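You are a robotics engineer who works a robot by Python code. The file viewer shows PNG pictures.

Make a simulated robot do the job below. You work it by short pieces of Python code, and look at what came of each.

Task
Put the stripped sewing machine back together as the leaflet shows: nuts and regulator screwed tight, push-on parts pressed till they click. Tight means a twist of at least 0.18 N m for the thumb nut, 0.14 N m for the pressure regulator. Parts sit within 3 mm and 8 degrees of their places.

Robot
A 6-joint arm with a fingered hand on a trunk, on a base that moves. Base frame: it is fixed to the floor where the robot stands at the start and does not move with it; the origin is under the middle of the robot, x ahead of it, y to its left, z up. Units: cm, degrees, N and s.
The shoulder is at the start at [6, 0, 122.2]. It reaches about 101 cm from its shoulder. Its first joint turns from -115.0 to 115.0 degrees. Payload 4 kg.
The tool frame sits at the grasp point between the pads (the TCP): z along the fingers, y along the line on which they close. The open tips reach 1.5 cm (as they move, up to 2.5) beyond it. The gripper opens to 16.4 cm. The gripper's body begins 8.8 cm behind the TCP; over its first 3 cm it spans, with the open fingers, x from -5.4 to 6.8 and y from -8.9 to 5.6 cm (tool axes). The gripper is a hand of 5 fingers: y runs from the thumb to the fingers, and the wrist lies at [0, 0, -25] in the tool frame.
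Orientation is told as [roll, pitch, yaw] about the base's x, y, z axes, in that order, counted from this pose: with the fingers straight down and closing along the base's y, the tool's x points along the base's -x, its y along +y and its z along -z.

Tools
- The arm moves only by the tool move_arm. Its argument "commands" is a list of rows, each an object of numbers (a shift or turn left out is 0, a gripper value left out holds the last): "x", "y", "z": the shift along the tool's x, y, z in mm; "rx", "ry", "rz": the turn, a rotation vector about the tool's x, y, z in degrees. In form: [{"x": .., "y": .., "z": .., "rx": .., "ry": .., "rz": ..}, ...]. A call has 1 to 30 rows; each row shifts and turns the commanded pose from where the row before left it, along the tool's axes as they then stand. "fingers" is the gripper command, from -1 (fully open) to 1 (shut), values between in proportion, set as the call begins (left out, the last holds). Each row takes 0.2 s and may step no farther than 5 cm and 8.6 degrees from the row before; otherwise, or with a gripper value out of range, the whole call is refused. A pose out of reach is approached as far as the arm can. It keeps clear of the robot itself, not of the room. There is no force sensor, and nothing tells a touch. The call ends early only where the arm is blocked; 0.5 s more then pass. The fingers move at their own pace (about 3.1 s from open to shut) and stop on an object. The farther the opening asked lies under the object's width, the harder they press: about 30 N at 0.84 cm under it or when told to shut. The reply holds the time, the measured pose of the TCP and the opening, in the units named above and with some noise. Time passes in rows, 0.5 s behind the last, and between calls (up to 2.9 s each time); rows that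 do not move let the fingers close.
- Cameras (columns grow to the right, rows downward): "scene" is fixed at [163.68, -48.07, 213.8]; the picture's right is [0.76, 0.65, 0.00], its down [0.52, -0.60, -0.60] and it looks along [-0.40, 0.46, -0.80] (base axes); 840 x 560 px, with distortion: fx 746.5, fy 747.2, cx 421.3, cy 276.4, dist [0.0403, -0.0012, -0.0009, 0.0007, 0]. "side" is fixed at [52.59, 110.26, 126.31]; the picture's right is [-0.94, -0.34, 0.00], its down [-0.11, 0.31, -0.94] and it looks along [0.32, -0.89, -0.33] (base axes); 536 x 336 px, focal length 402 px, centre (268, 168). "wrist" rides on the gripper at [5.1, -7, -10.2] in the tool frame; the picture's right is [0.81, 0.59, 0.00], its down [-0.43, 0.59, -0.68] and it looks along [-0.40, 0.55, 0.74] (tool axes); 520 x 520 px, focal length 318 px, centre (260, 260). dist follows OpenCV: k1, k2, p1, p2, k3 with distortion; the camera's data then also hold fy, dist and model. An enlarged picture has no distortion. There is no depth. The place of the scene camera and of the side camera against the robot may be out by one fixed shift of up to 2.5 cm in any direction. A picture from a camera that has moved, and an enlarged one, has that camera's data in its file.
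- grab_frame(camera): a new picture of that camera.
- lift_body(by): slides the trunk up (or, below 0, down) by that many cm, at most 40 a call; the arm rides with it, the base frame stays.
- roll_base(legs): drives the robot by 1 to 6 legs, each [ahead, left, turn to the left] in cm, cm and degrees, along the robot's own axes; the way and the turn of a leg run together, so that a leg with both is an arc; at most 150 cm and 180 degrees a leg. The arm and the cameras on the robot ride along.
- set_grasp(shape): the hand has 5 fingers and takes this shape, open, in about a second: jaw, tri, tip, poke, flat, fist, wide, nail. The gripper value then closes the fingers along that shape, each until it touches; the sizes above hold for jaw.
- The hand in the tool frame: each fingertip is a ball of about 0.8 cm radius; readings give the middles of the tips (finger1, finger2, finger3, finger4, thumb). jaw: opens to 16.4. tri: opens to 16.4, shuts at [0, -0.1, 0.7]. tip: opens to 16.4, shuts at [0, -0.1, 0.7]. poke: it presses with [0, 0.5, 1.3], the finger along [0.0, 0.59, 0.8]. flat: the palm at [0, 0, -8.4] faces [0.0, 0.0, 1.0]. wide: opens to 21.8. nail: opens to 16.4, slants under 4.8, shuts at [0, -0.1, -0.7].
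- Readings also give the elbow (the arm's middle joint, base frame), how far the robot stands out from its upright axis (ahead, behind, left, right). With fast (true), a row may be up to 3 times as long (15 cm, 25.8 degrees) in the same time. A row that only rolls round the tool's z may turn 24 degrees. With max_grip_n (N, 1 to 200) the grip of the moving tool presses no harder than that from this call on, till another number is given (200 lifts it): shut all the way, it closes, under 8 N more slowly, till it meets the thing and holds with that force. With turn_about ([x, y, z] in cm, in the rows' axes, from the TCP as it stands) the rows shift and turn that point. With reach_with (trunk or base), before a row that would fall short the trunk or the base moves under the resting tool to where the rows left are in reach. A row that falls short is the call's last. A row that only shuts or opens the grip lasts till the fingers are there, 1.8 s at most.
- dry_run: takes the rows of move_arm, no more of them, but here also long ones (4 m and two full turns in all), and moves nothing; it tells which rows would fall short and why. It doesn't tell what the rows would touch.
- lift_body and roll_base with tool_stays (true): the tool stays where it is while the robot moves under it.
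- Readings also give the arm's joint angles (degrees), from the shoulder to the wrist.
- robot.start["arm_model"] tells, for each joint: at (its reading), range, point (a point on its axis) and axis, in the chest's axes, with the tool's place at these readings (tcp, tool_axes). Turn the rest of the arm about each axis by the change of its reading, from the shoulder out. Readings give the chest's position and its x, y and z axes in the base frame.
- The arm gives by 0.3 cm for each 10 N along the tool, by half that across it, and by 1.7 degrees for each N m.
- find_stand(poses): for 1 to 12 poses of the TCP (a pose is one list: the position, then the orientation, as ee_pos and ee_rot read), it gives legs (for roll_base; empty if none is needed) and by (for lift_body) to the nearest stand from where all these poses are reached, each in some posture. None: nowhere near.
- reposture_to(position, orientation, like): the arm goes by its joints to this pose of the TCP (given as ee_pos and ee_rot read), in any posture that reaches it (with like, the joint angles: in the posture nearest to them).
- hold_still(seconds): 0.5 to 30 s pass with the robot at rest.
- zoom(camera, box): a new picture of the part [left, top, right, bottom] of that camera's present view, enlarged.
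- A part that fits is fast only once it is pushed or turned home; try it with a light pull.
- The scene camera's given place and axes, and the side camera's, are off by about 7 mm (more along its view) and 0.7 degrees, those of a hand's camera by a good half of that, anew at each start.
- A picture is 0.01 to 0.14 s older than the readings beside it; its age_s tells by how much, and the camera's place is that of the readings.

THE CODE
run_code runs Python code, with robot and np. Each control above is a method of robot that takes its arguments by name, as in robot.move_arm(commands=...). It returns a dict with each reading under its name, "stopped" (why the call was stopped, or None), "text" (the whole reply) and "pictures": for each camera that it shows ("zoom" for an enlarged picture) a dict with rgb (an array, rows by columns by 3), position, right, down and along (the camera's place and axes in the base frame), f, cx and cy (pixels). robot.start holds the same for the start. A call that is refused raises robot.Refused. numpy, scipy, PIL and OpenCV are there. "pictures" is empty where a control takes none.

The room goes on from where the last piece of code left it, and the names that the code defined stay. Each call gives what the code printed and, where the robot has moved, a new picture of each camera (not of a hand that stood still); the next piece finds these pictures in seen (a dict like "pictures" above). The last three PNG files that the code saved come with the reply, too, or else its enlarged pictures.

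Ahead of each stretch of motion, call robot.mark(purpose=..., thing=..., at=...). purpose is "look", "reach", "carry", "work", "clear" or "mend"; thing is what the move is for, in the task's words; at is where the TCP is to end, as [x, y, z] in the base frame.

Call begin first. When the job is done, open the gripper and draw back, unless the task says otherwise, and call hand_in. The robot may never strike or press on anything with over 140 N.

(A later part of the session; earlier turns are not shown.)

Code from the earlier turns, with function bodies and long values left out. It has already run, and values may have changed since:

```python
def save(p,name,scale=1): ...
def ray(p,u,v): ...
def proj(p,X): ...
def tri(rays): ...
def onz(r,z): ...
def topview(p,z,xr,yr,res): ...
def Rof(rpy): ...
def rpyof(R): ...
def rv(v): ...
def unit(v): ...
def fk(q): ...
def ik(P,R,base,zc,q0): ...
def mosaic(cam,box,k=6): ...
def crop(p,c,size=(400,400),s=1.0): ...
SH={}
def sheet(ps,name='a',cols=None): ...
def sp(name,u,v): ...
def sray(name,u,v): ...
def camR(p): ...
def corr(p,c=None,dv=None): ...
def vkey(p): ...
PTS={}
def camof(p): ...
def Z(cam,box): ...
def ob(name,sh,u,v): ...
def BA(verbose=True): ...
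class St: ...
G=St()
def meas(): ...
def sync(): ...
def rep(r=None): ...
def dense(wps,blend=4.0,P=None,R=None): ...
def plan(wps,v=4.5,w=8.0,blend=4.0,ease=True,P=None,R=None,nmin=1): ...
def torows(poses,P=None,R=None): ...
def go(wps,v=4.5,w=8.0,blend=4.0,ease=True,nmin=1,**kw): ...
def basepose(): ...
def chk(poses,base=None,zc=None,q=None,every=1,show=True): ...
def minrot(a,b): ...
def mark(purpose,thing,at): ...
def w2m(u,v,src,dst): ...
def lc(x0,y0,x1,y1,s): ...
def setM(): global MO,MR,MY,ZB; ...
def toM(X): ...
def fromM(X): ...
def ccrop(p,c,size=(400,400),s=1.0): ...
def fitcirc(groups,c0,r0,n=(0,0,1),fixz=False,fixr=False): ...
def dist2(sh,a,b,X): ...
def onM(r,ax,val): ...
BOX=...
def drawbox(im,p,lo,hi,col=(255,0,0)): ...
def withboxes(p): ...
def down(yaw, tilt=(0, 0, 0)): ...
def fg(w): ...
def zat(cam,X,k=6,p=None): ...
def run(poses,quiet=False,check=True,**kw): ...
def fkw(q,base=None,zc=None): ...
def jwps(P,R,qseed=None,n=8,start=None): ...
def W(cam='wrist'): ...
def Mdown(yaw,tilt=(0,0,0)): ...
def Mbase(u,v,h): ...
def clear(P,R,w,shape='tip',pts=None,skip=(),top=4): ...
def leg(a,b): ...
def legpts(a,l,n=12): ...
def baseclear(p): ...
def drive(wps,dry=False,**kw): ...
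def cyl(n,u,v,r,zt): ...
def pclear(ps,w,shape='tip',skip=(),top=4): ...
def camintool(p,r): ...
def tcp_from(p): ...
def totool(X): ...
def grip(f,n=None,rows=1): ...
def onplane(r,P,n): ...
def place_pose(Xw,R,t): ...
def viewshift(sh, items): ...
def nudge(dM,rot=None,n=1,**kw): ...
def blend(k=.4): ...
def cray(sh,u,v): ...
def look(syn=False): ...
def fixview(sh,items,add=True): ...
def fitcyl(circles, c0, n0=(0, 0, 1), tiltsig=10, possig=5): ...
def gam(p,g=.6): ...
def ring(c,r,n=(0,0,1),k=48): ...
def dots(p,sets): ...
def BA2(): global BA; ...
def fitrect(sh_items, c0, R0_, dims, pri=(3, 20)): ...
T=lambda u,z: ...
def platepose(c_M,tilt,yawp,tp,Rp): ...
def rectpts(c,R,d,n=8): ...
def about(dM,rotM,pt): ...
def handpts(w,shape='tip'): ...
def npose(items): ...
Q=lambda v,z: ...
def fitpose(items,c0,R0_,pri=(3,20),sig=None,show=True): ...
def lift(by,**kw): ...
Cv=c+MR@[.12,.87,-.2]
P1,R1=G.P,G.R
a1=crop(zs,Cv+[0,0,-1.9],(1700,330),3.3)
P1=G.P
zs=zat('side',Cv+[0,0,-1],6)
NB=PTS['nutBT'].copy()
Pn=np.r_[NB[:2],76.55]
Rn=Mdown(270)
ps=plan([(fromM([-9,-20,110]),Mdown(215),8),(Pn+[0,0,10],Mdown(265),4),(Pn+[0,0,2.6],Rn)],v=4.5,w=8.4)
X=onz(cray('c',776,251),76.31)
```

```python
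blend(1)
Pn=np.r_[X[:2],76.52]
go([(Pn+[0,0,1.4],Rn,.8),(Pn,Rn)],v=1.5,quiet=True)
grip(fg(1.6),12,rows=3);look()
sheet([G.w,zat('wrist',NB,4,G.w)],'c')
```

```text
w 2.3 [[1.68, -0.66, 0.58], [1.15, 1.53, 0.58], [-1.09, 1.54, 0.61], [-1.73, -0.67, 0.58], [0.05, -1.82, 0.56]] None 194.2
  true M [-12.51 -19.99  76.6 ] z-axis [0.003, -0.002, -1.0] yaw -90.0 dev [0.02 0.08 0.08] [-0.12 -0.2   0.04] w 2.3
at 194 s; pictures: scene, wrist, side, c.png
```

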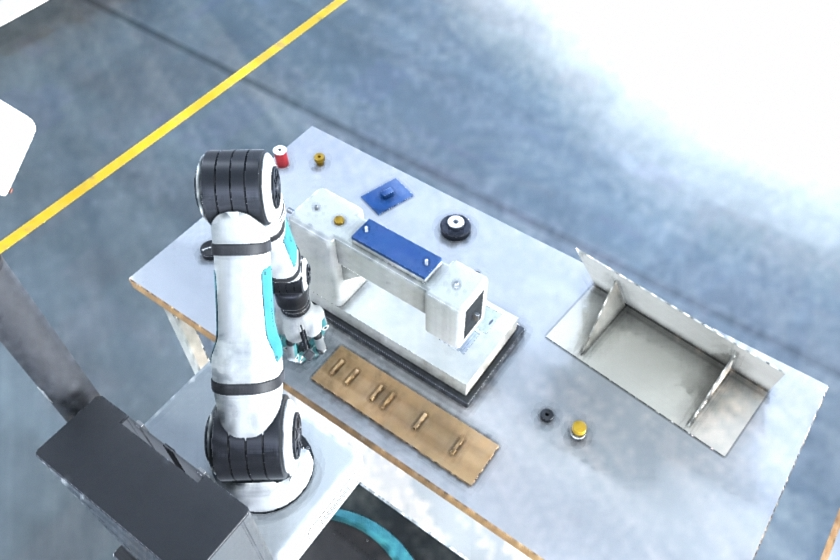

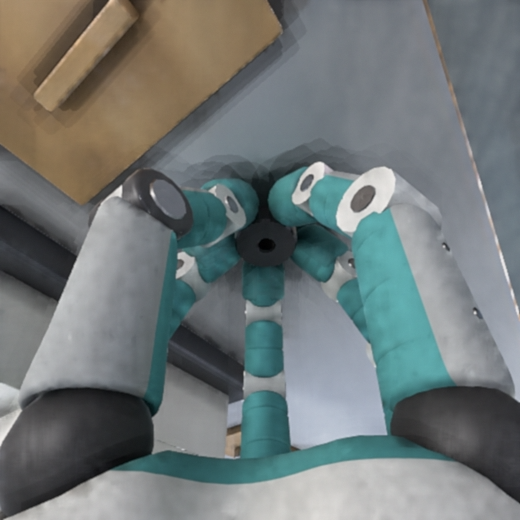

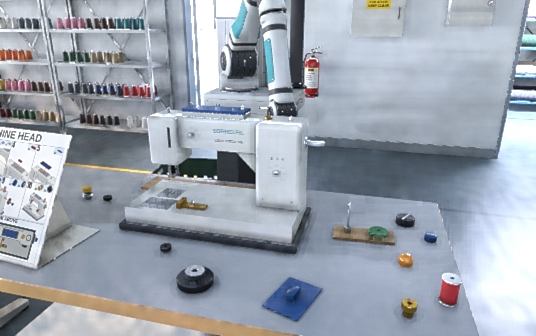

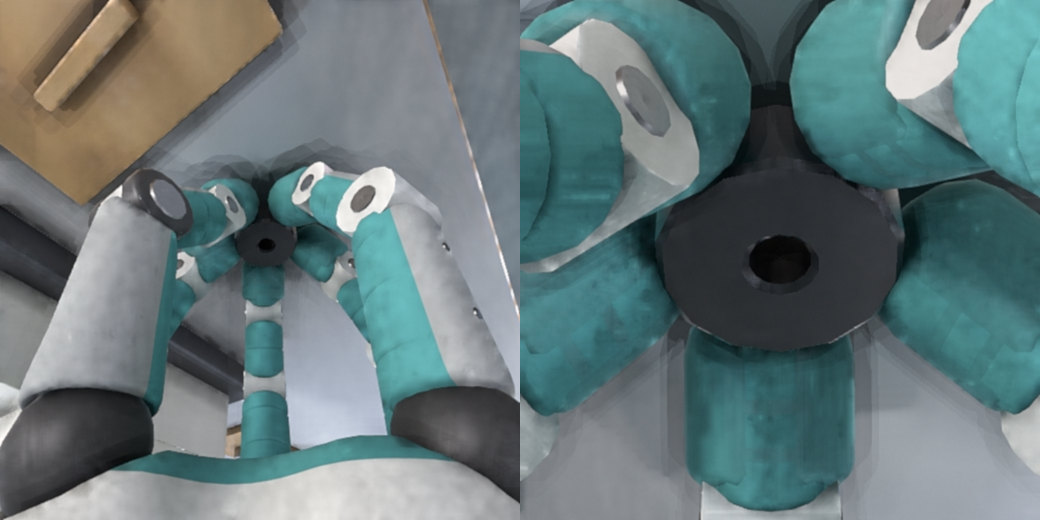

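```python
NUT0=G.w
SR=PTS['studR'].copy();Ph=np.r_[SR[:2],108.15];Rh=Mdown(366)
ps=plan([(G.P+[0,0,4],Rn,2),(fromM([-10,-18.5,98]),Mdown(305),6),(fromM([-7,-14,111]),Mdown(340),5),(Ph+MR@[0,-.5,2.3],Rh,1.8),(Ph,Rh)],v=4.2,w=8.4)
pclear(ps,2.3,'jaw',top=6,skip=('table','studR'))
mark('carry','thumb nut',Ph);run(ps);look();print(G.r['fingertips'])
def nutviews(X,name='a',kw=4):
    zs=zat('side',X,6);zc=zat('scene',X,6)
    sheet([gam(zat('wrist',X+[0,0,1],kw,G.w),.75),crop(zs,X,(620,520),4),crop(zc,X,(620,520),3)],name)
nutviews(SR+[0,0,.4])
```

```text
15 rows, ikerr 0.00 q end [ -19.   11.    0.  105.   -0.   64. -166.] min [ -37.   -2.    0.  104.   -0.   18. -166.] max [-19.  32.   0. 132.   0.  67. -53.] [(1.69, 'tray', 'f1', 14), (1.69, 'tray', 'f2', 14), (1.69, 'tray', 'f3', 14), (1.69, 'tray', 'thumb', 14), (1.72, 'tray', 'f4', 14), (1.92, 'pillar', 'f4', 5)]
t 197.9 pos [ 94.14  16.74 108.24] rot [-0.1, -0.2, -168.9] w 2.3 err [-0.    0.22  0.09] [ 0.06  0.22 -0.1 ] q [-19.3, 10.8, 0.0, 104.6, 0.2, 64.5, -166.5] stop None
  true M [ -5.68  -4.67 108.08] z-axis [-0.002, 0.003, -1.0] yaw 5.9 dev [-0.11  0.13 -0.07] [ 0.16  0.09 -0.08] w 2.3
[[1.88, -0.48, 0.64], [1.15, 1.53, 0.58], [-1.12, 1.59, 0.73], [-1.7, -0.54, 0.58], [0.05, -1.82, 0.56]]
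at 198 s; pictures: scene, wrist, side, a.png
```

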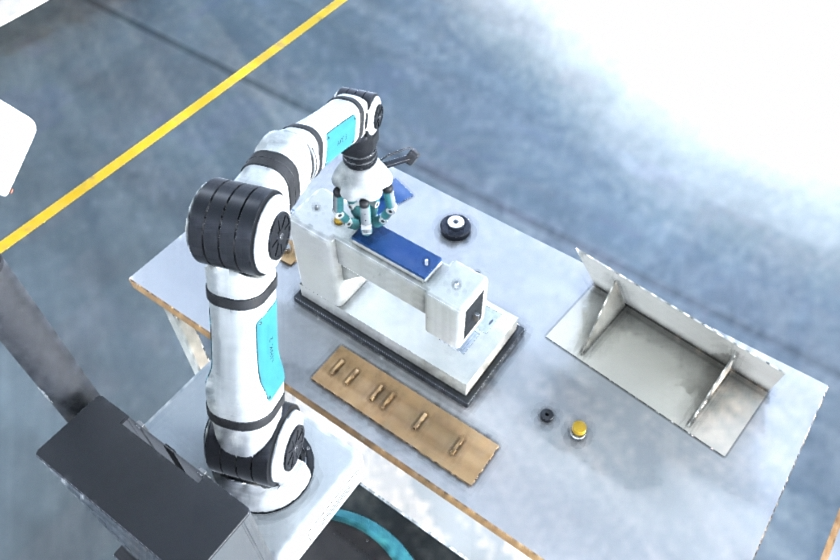

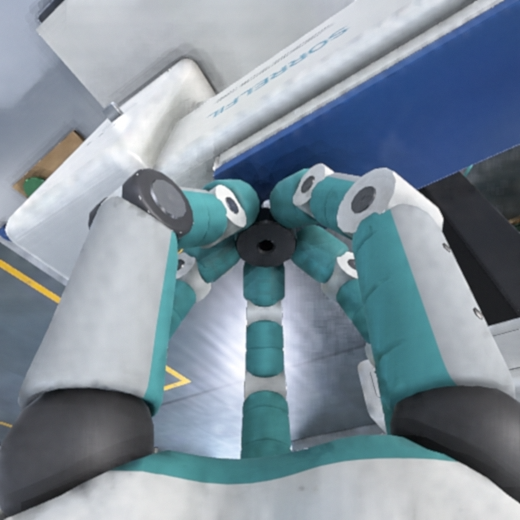

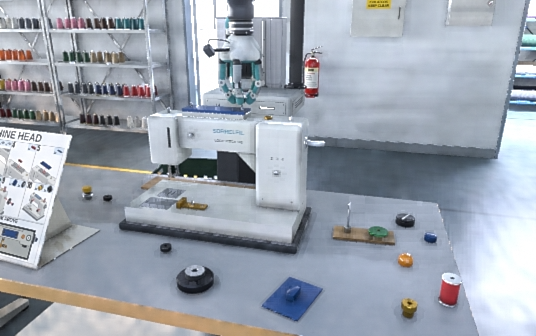

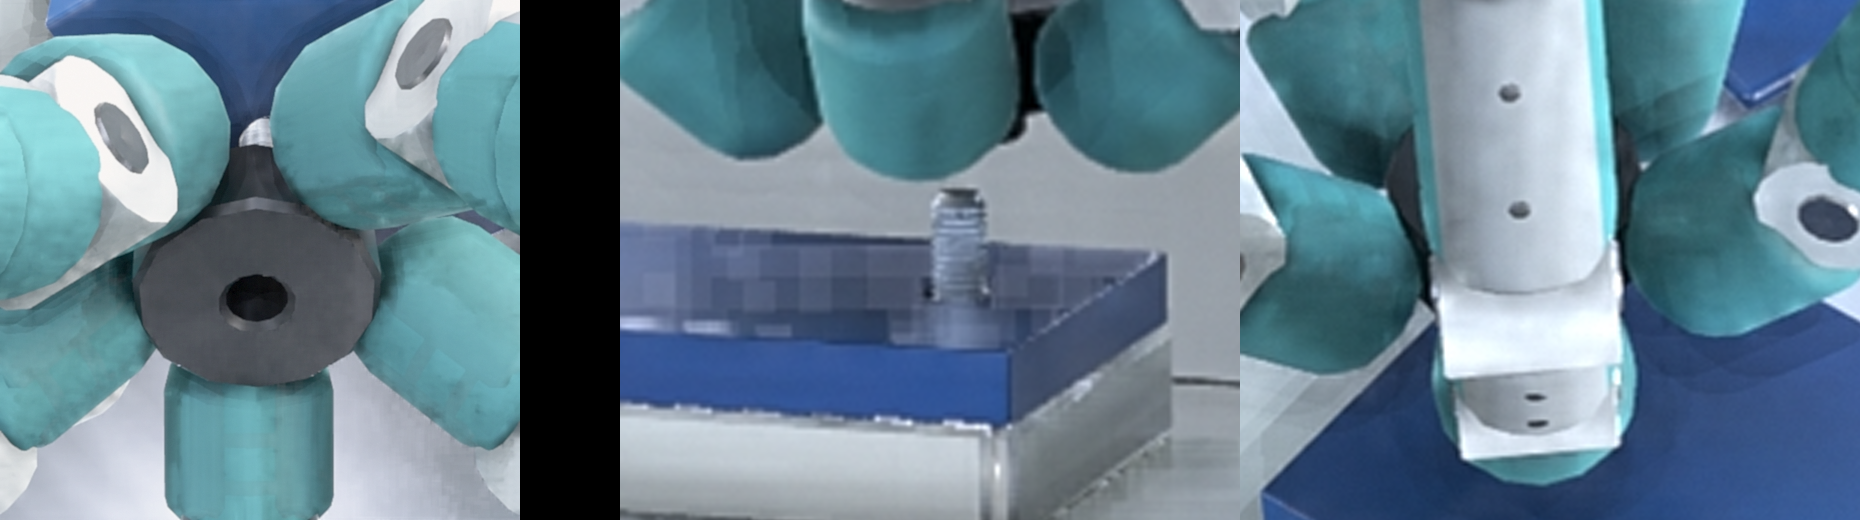

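```python
print('stud side',onM(cray('a',958,190),1,-4.8))
for X in [SR,SR+[0,0,1.5],SR+[0,0,2]]: print([ (proj(corr(p),X)+[620*i,0]).round(0) for i,p in enumerate(SH['a'][0])])
cc,r_,e=fitcirc([('a',[(139,297),(146,330),(180,367),(240,385),(300,382),(350,352),(374,300),(365,255),(300,214),(250,209),(200,222),(160,250)])],G.aP-[0,0,.25],1.25,fixr=True);print(toM(cc),e,(G.aR.T@(cc-G.aP)).round(2))
X=onz(cray('a',257,303),G.aP[2]-.27);print(toM(X),(G.aR.T@(X-G.aP)).round(2))
print('stud base edge',toM(onz(cray('a',262,117),104.78)),'cover corner',toM(onz(cray('a',49,27),104.78)))
print('scene corner',toM(onz(cray('a',1263,492),104.78)),'nut',toM(onz(cray('a',1513,175),107.6)))
```

```text
stud side [ -5.52  -4.8  105.93]
[array([258., 187.]), array([962., 196.]), array([1530.,  311.])]
[array([260., 266.]), array([960.,  54.]), array([1521.,  215.])]
[array([261., 295.]), array([959.,   6.]), array([1518.,  183.])]
[ -5.59  -4.77 108.03] 0.027 [0.07 0.11 0.05]
[ -5.69  -4.93 107.81] [-0.03  0.26  0.27]
stud base edge [ -5.37  -4.6  104.78] cover corner [ -6.91  -2.27 104.78]
scene corner [ -6.94  -7.72 104.78] nut [ -5.85  -4.57 107.6 ]
at 198 s; pictures: none, as the robot has not moved
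```

```python
mark('work','thumb nut',SR+[0,0,.6])
P1,R1=G.P+MR@[.04,-.04,0],G.R
run([(P1+[0,0,-d],R1) for d in(.3,.6,.85,1.0)],quiet=True);look();print(G.r['fingertips'])
nutviews(SR+[0,0,-.2])
```

```text
true M [ -5.62  -4.6  107.15] z-axis [-0.004, 0.001, -1.0] yaw 5.9 dev [-0.09  0.24 -0.  ] [ 0.08  0.25 -0.08] w 2.28
[[1.88, -0.48, 0.64], [1.15, 1.53, 0.58], [-1.12, 1.59, 0.73], [-1.7, -0.54, 0.58], [0.05, -1.82, 0.56]]
at 199 s; pictures: scene, wrist, side, a.png
```

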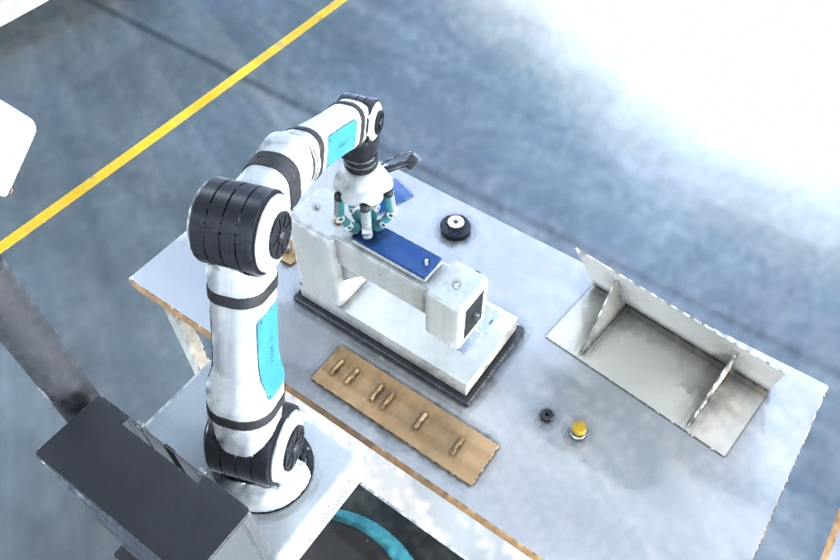

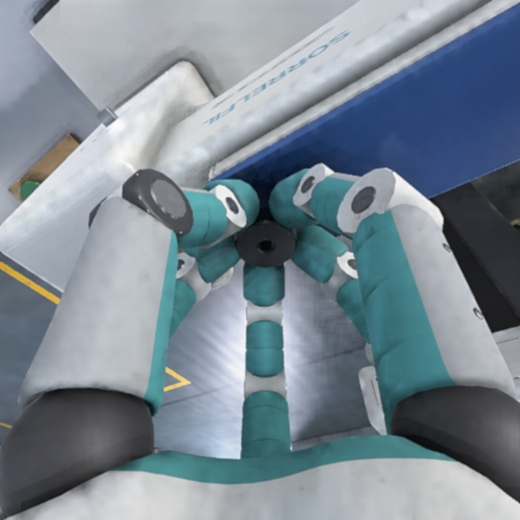

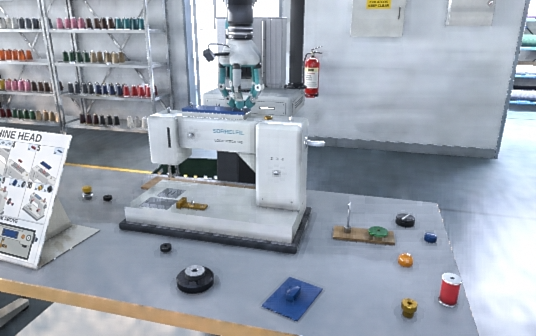

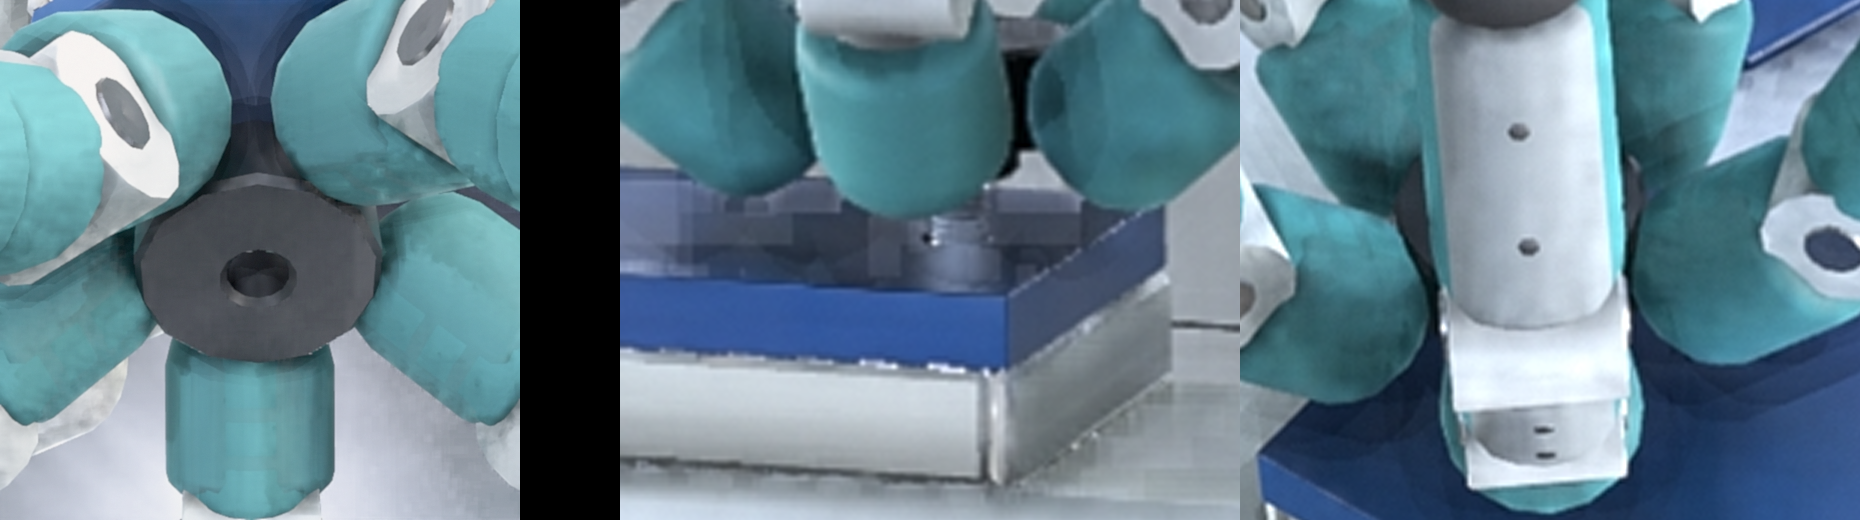

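```python
P1,R1=G.P,G.R
run([(P1+[0,0,-d],R1) for d in(.2,.4)],quiet=True);look();print(G.r['fingertips'])
nutviews(SR+[0,0,-.2])
```

```text
true M [ -5.57  -4.68 106.88] z-axis [-0.004, 0.002, -1.0] yaw 5.9 dev [-0.05  0.16  0.13] [ 0.1   0.25 -0.13] w 2.31
[[1.77, -0.61, 0.51], [1.19, 1.63, 0.63], [-1.12, 1.59, 0.73], [-1.7, -0.54, 0.58], [0.05, -1.82, 0.56]]
at 200 s; pictures: scene, wrist, side, a.png
```

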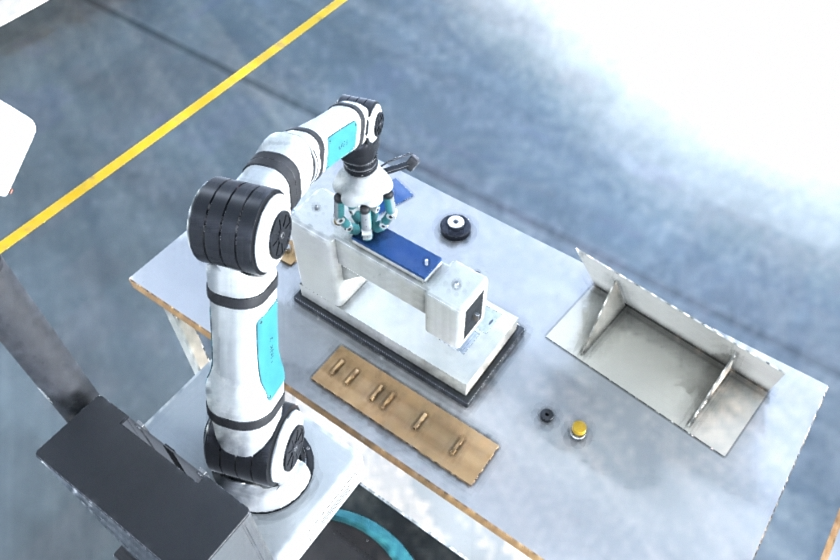

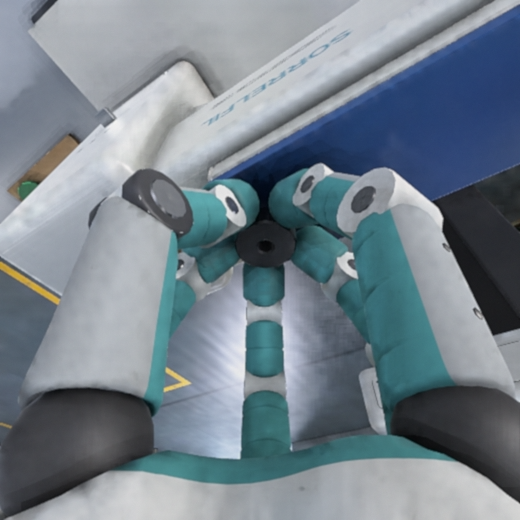

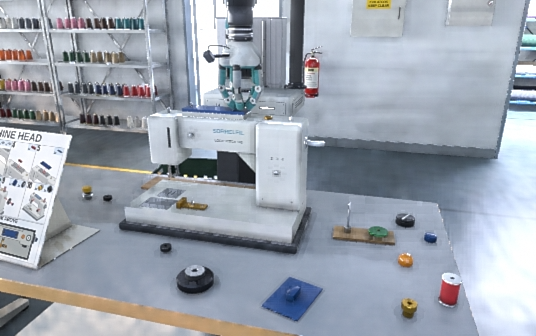

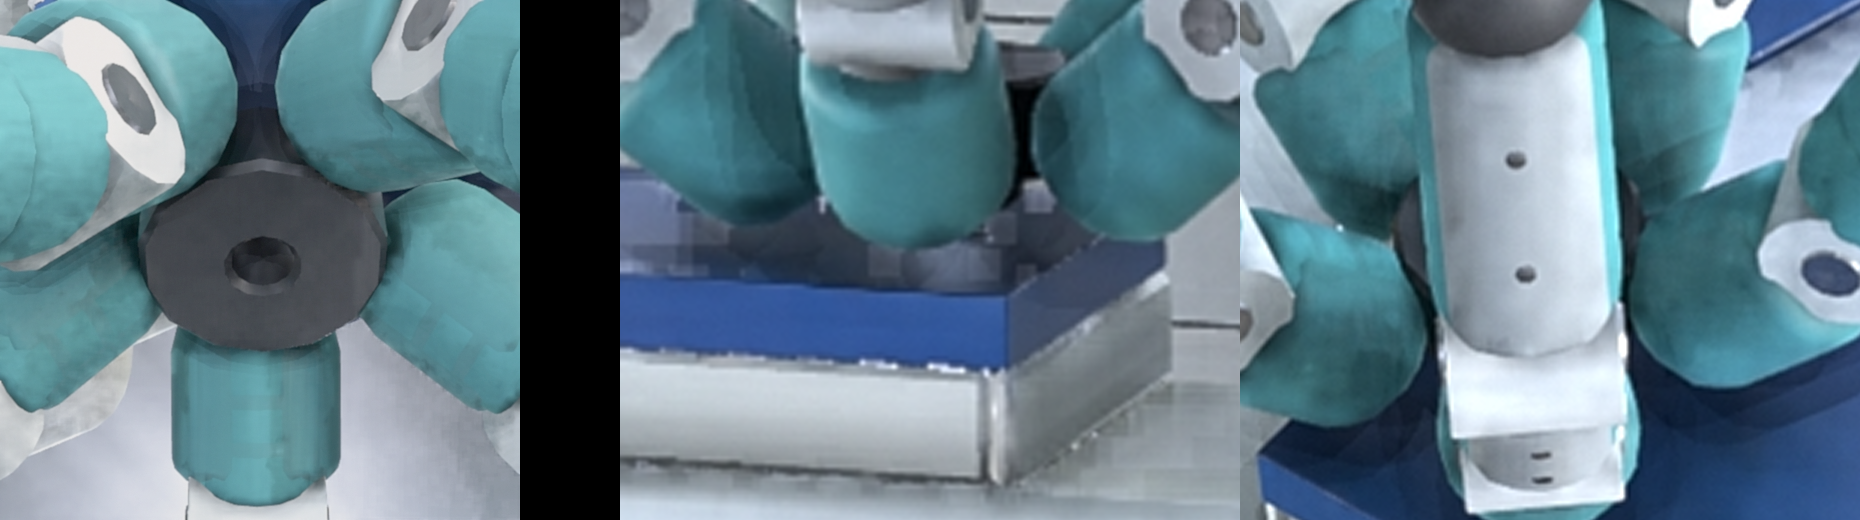

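```python
def spin(ang,dz=0,step=23.5,every=3):
    # clockwise seen from behind the hand = positive about the tool's z; dz along tool z
    P,R=G.P.copy(),G.R.copy();out=[];left=abs(ang);sg=np.sign(ang);i=0;zdone=0
    while left>1e-6:
        if dz and i%(every+1)==0:
            a=min(8.0,left);zt_=dz*min(1,(abs(ang)-left+8+every*step*.5+ (every*step*.5 if left<=8+every*step+1e-6 else 0))/abs(ang))
            P=P+R[:,2]*(zt_-zdone);zdone=zt_
        else: a=min(step,left)
        R=R@rv([0,0,sg*a]);left-=a;out.append((P.copy(),R.copy()));i+=1
    return out
ps=spin(144,.15);print(torows(ps))
run(ps,quiet=True,fingers=fg(1.4),max_grip_n=16);look();print(G.r['fingertips'],G.r['joint angles'])
nutviews(SR+[0,0,-.2])
```

```text
[{'x': 0.0, 'y': 0.0, 'z': 0.4505, 'rx': 0.0, 'ry': 0.0, 'rz': 8.0}, {'x': 0.0, 'y': 0.0, 'z': 0.0, 'rx': 0.0, 'ry': 0.0, 'rz': 23.5}, {'x': 0.0, 'y': 0.0, 'z': 0.0, 'rx': 0.0, 'ry': 0.0, 'rz': 23.5}, {'x': 0.0, 'y': 0.0, 'z': 0.0, 'rx': 0.0, 'ry': 0.0, 'rz': 23.5}, {'x': 0.0, 'y': 0.0, 'z': 1.0495, 'rx': 0.0, 'ry': 0.0, 'rz': 8.0}, {'x': 0.0, 'y': 0.0, 'z': 0.0, 'rx': 0.0, 'ry': 0.0, 'rz': 23.5}, {'x': 0.0, 'y': 0.0, 'z': 0.0, 'rx': 0.0, 'ry': 0.0, 'rz': 23.5}, {'x': 0.0, 'y': 0.0, 'z': 0.0, 'rx': 0.0, 'ry': 0.0, 'rz': 10.5}]
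  true M [ -5.48  -4.84 106.63] z-axis [0.001, -0.0, -1.0] yaw -138.2 dev [0.04 0.01 0.03] [-0.01 -0.06 -0.24] w 2.31
[[1.77, -0.61, 0.51], [1.15, 1.5, 0.53], [-1.14, 1.42, 0.62], [-1.6, -0.56, 0.55], [0.05, -1.82, 0.56]] [-19.3, 11.5, 0.0, 105.8, -0.1, 62.7, -22.3]
at 202 s; pictures: scene, wrist, side, a.png
```

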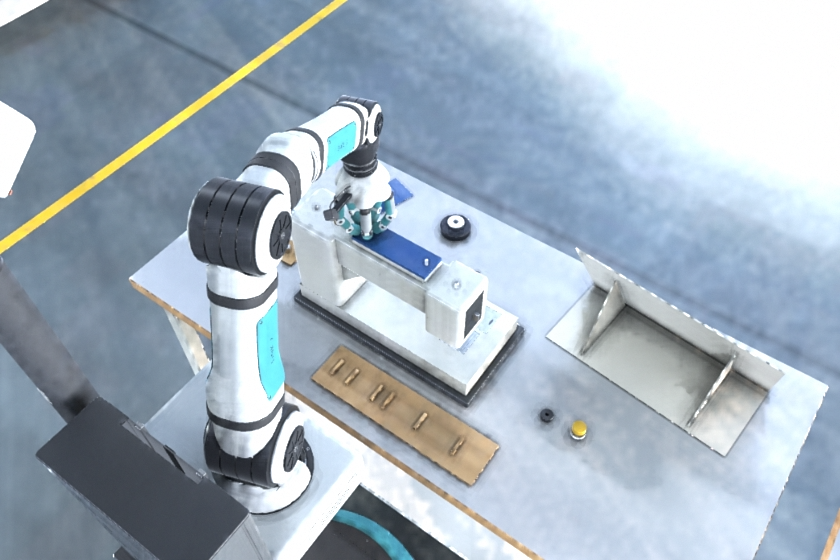

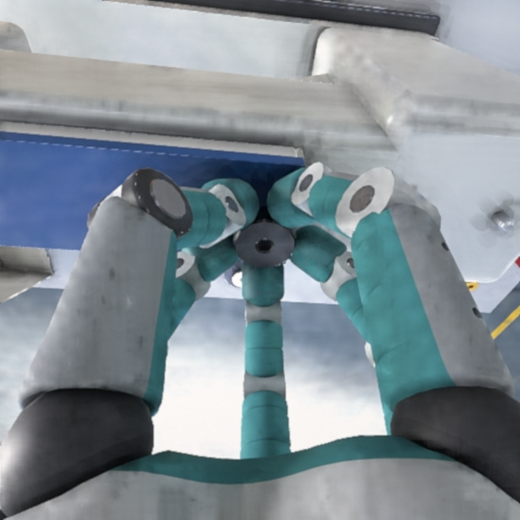

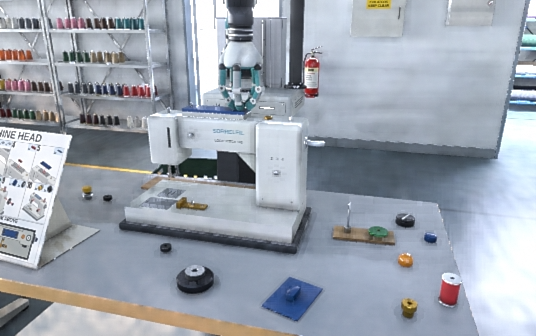

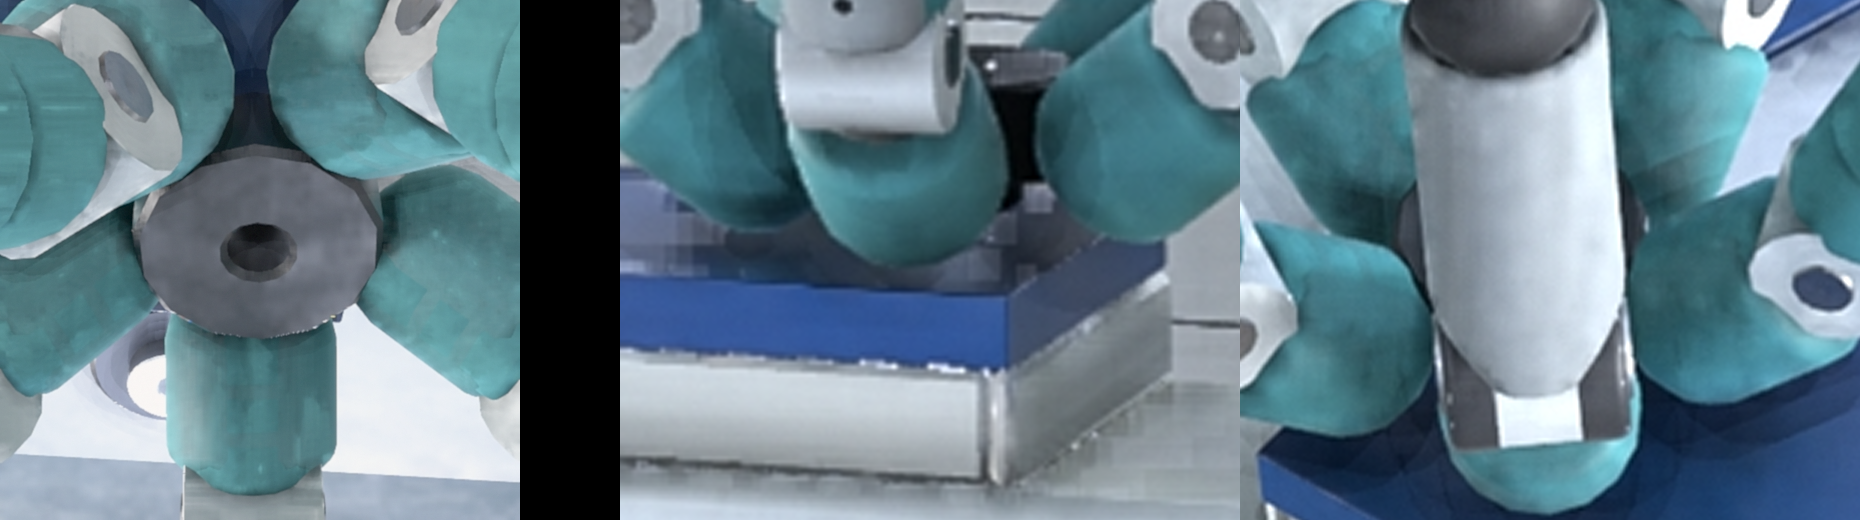

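```python
run(spin(188),quiet=True);look();print(G.r['fingertips'],G.r['joint angles'])
def sidecrop(X,k=5,size=(620,420)): return crop(zat('side',X,6),X,size,k)
def wcrop(k=4): return gam(zat('wrist',G.aP+G.aR[:,2]*.3,k,G.w),.75)
a1=wcrop();s1=sidecrop(SR+[0,0,-.2])
grip(fg(3.4),rows=1)
run(spin(-332),quiet=True);look();print(G.r['joint angles'])
sheet([a1,s1,wcrop(),sidecrop(SR+[0,0,-.2])],'a',2)
```

```text
true M [ -5.58  -4.68 106.83] z-axis [0.004, -0.0, -1.0] yaw 33.8 dev [-0.06  0.16  0.23] [-0.03 -0.2  -0.22] w 2.3
[[1.73, -0.5, 0.4], [1.1, 1.56, 0.52], [-1.27, 1.51, 0.54], [-1.68, -0.54, 0.63], [0.0, -1.69, 0.62]] [-19.2, 11.6, 0.0, 105.7, -0.1, 62.7, 165.6]
  w 3.44 [[2.3, -0.67, 0.61], [1.54, 2.01, 0.53], [-1.44, 1.98, 0.67], [-2.29, -0.8, 0.56], [-0.08, -2.35, 0.63]] None 205.4
  true M [ -5.64  -4.61 106.55] z-axis [-0.002, 0.003, -1.0] yaw 6.0 dev [-0.12  0.23 -0.05] [ 0.2   0.12 -0.04] w 3.46
[-19.2, 11.7, 0.0, 105.9, 0.1, 62.3, -166.7]
at 209 s; pictures: scene, wrist, side, a.png
```

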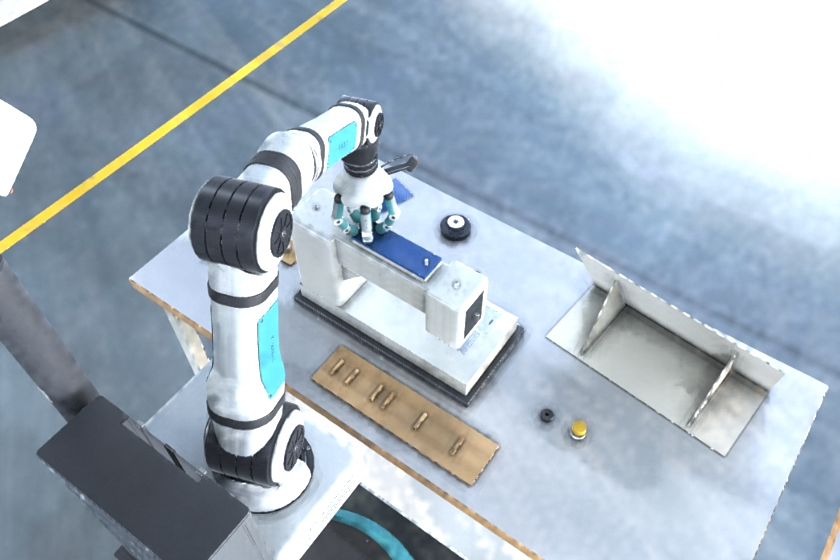

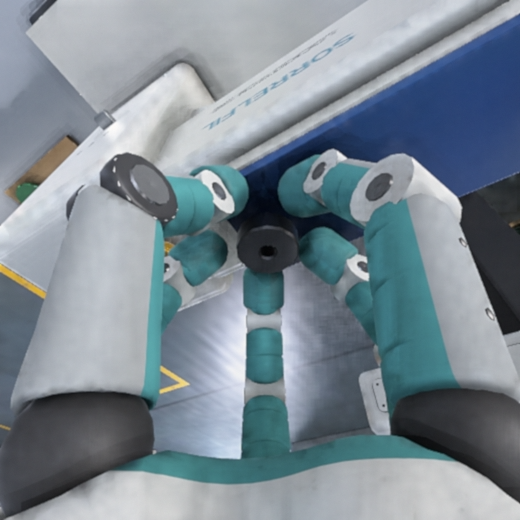

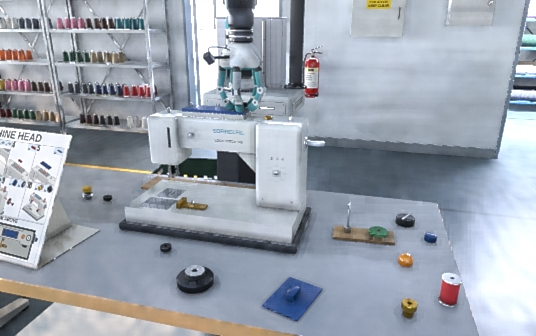

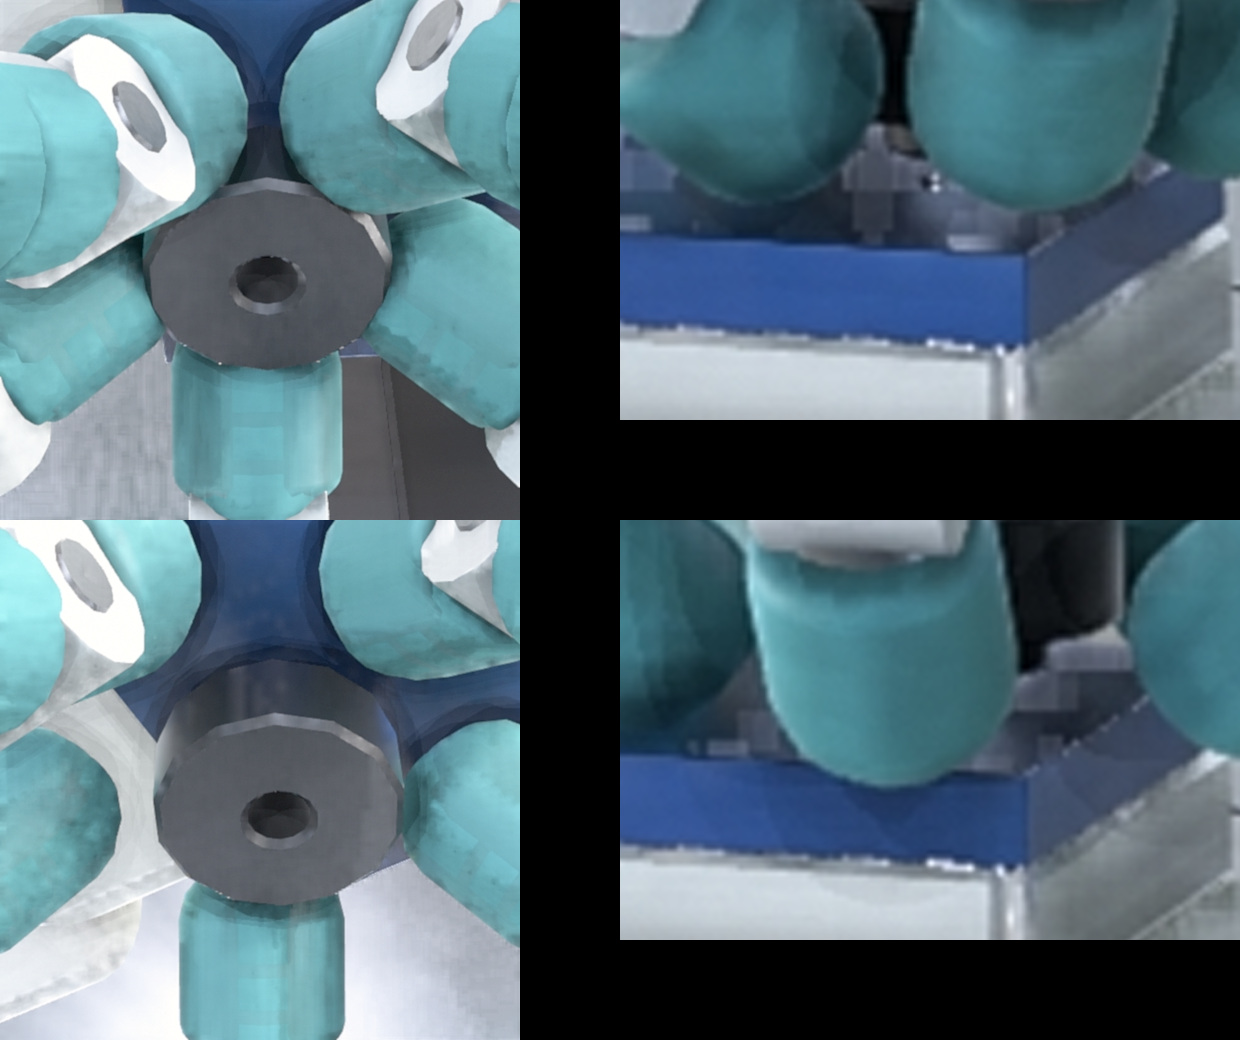

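```python
X=onz(cray('a',279,820),106.67);print('nut seen',toM(X),'minus tcp',toM(X)-toM(G.aP))
def stroke(ang=332,n=16,back=True,pre=None,wopen=3.4,wclose=1.4,show=True):
    ps=[(G.P+(0 if pre is None else MR@np.array(pre)),G.R)]*2
    run(ps,quiet=True,fingers=fg(wclose),max_grip_n=n,check=False);t0=np.array(G.r['fingertips'])
    run(spin(ang),quiet=True);t1=np.array(G.r['fingertips']);look()
    da=np.degrees(np.arctan2(t1[:,1],t1[:,0])-np.arctan2(t0[:,1],t0[:,0]));print('  tips turned',da.round(1),'r',np.hypot(t1[:,0],t1[:,1]).round(2),'z',t1[:,2],'q7',G.r['joint angles'][6],G.r['time'])
    w=wcrop()
    if back: run([(G.P,G.R)]+spin(-ang),quiet=True,fingers=fg(wopen));look()
    return w
d=(toM(X)-toM(G.aP))*[.7,.7,0]
w1=stroke(pre=d+[0,0,.03]);w2=wcrop();s2=sidecrop(SR+[0,0,-.2])
sheet([w1,w2,s2],'a')
```

```text
nut seen [ -5.58  -4.89 106.67] minus tcp [ 0.06 -0.28  0.12]
  true M [ -5.63  -4.77 106.5 ] z-axis [0.005, 0.004, -1.0] yaw 33.4 dev [-0.15  0.27 -0.13] [ 0.24 -0.26 -0.6 ] w 2.34
  tips turned [-7.6  1.7  0.   0.  -0.6] r [1.9  1.85 1.78 1.81 1.76] z [0.6  0.6  0.6  0.59 0.54] q7 166.3 213.3
  true M [ -5.47  -4.88 106.63] z-axis [-0.001, -0.001, -1.0] yaw 6.0 dev [0.01 0.16 0.  ] [-0.06  0.05 -0.04] w 3.35
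at 218 s; pictures: scene, wrist, side, a.png
```

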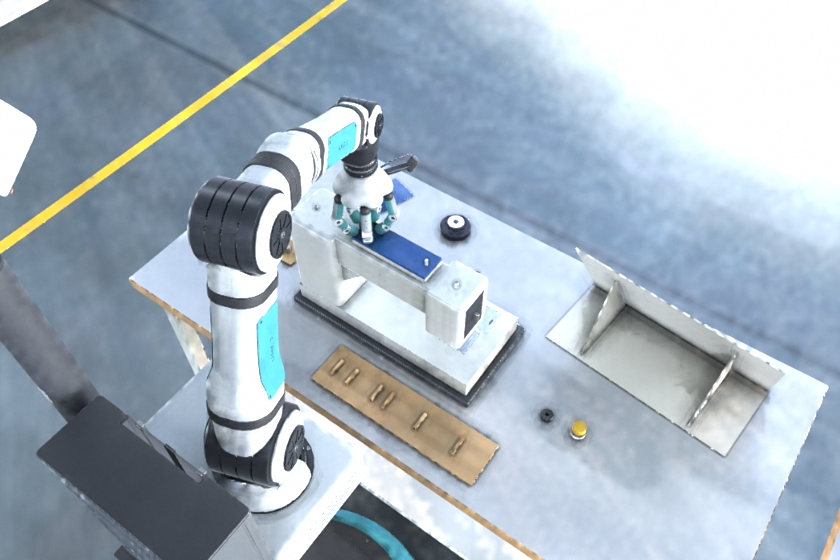

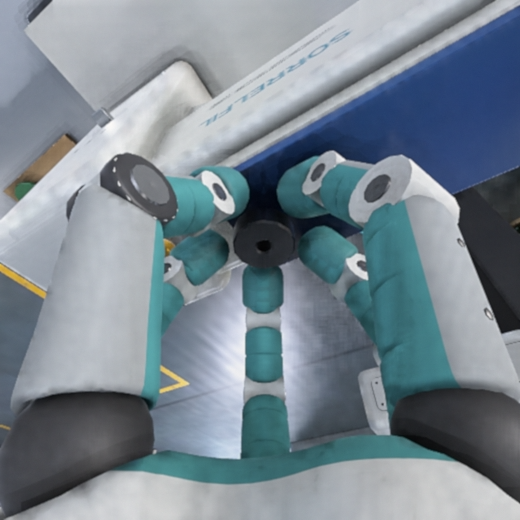

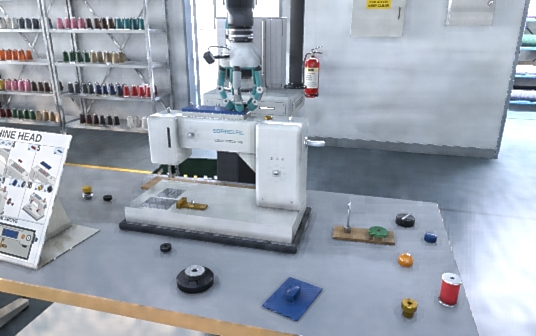

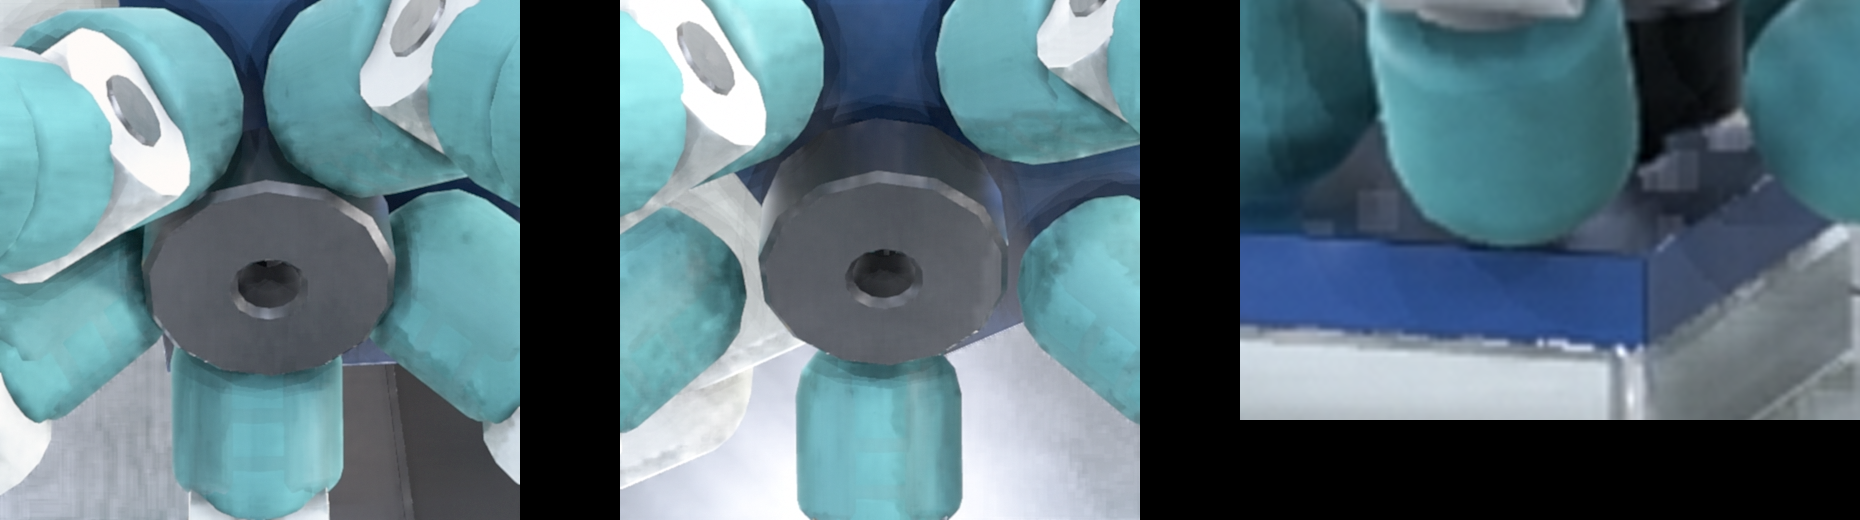

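```python
w1=stroke();w2=wcrop();s2=sidecrop(SR+[0,0,-.2])
sheet([w1,w2,s2],'a')
```

```text
true M [ -5.58  -4.83 106.45] z-axis [0.0, 0.003, -1.0] yaw 34.0 dev [-0.09  0.21 -0.18] [ 0.19 -0.02 -0.03] w 2.25
  tips turned [-2.7  0.   0.   0.   0. ] r [1.95 1.93 1.85 1.83 1.79] z [0.55 0.62 0.59 0.57 0.57] q7 165.6 223.7
  true M [ -5.4   -4.81 106.52] z-axis [0.005, -0.001, -1.0] yaw 5.8 dev [ 0.09  0.22 -0.11] [-0.03 -0.27 -0.24] w 3.28
at 228 s; pictures: scene, wrist, side, a.png
```

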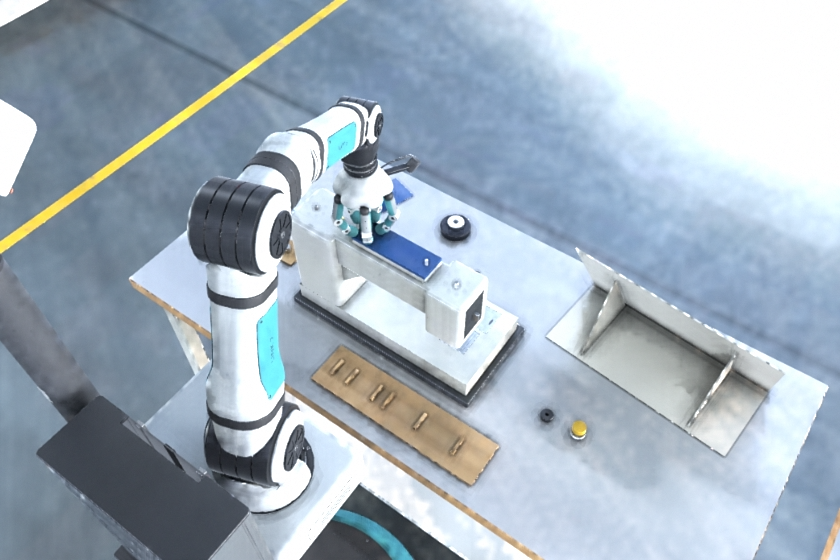

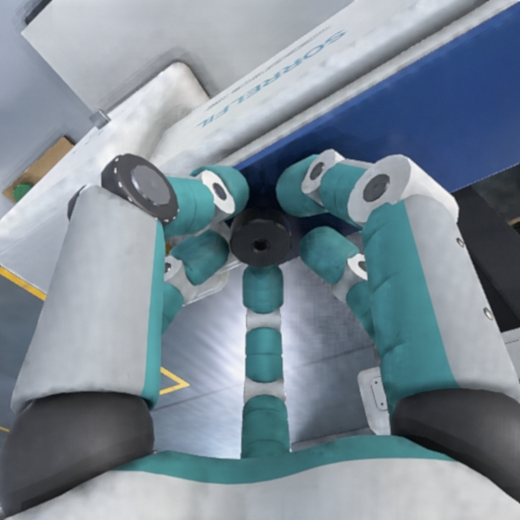

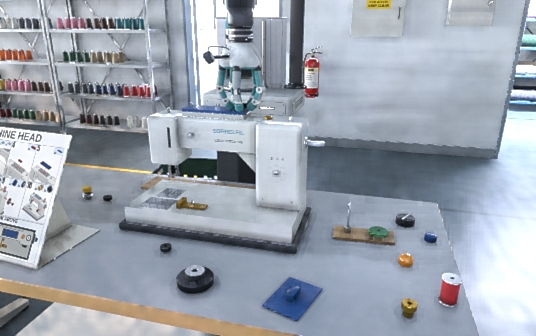

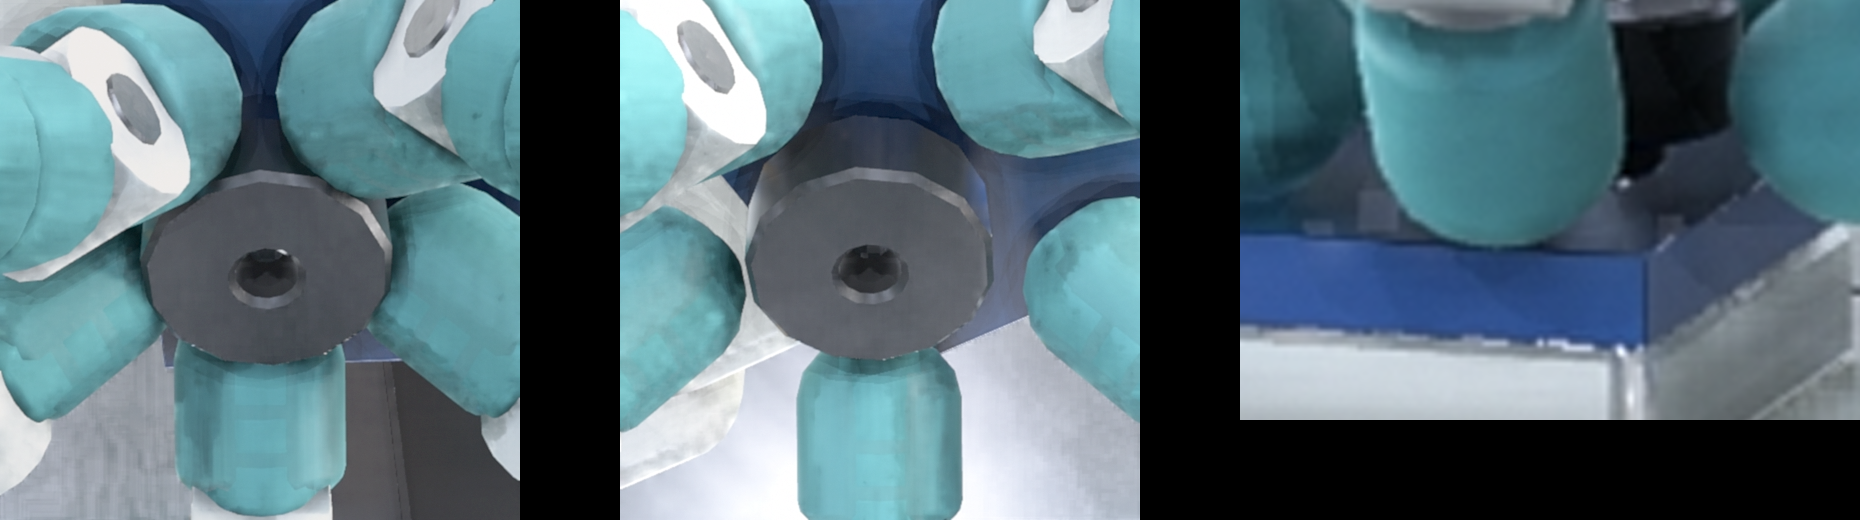

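```python
w1=stroke(pre=[-.05,0,0]);w2=wcrop();s2=sidecrop(SR+[0,0,-.2])
sheet([w1,w2,s2],'a')
```

```text
true M [ -5.45  -4.95 106.45] z-axis [0.004, 0.005, -1.0] yaw 33.6 dev [ 0.08  0.09 -0.18] [ 0.3  -0.21 -0.37] w 2.35
  tips turned [ 0.   0.  -0.5  2.6  0. ] r [1.8  1.75 1.86 1.88 1.94] z [0.61 0.59 0.55 0.53 0.55] q7 166.1 232.9
  true M [ -5.49  -4.92 106.65] z-axis [0.003, 0.006, -1.0] yaw 5.9 dev [0.04 0.12 0.02] [ 0.34 -0.16 -0.1 ] w 3.48
at 238 s; pictures: scene, wrist, side, a.png
```

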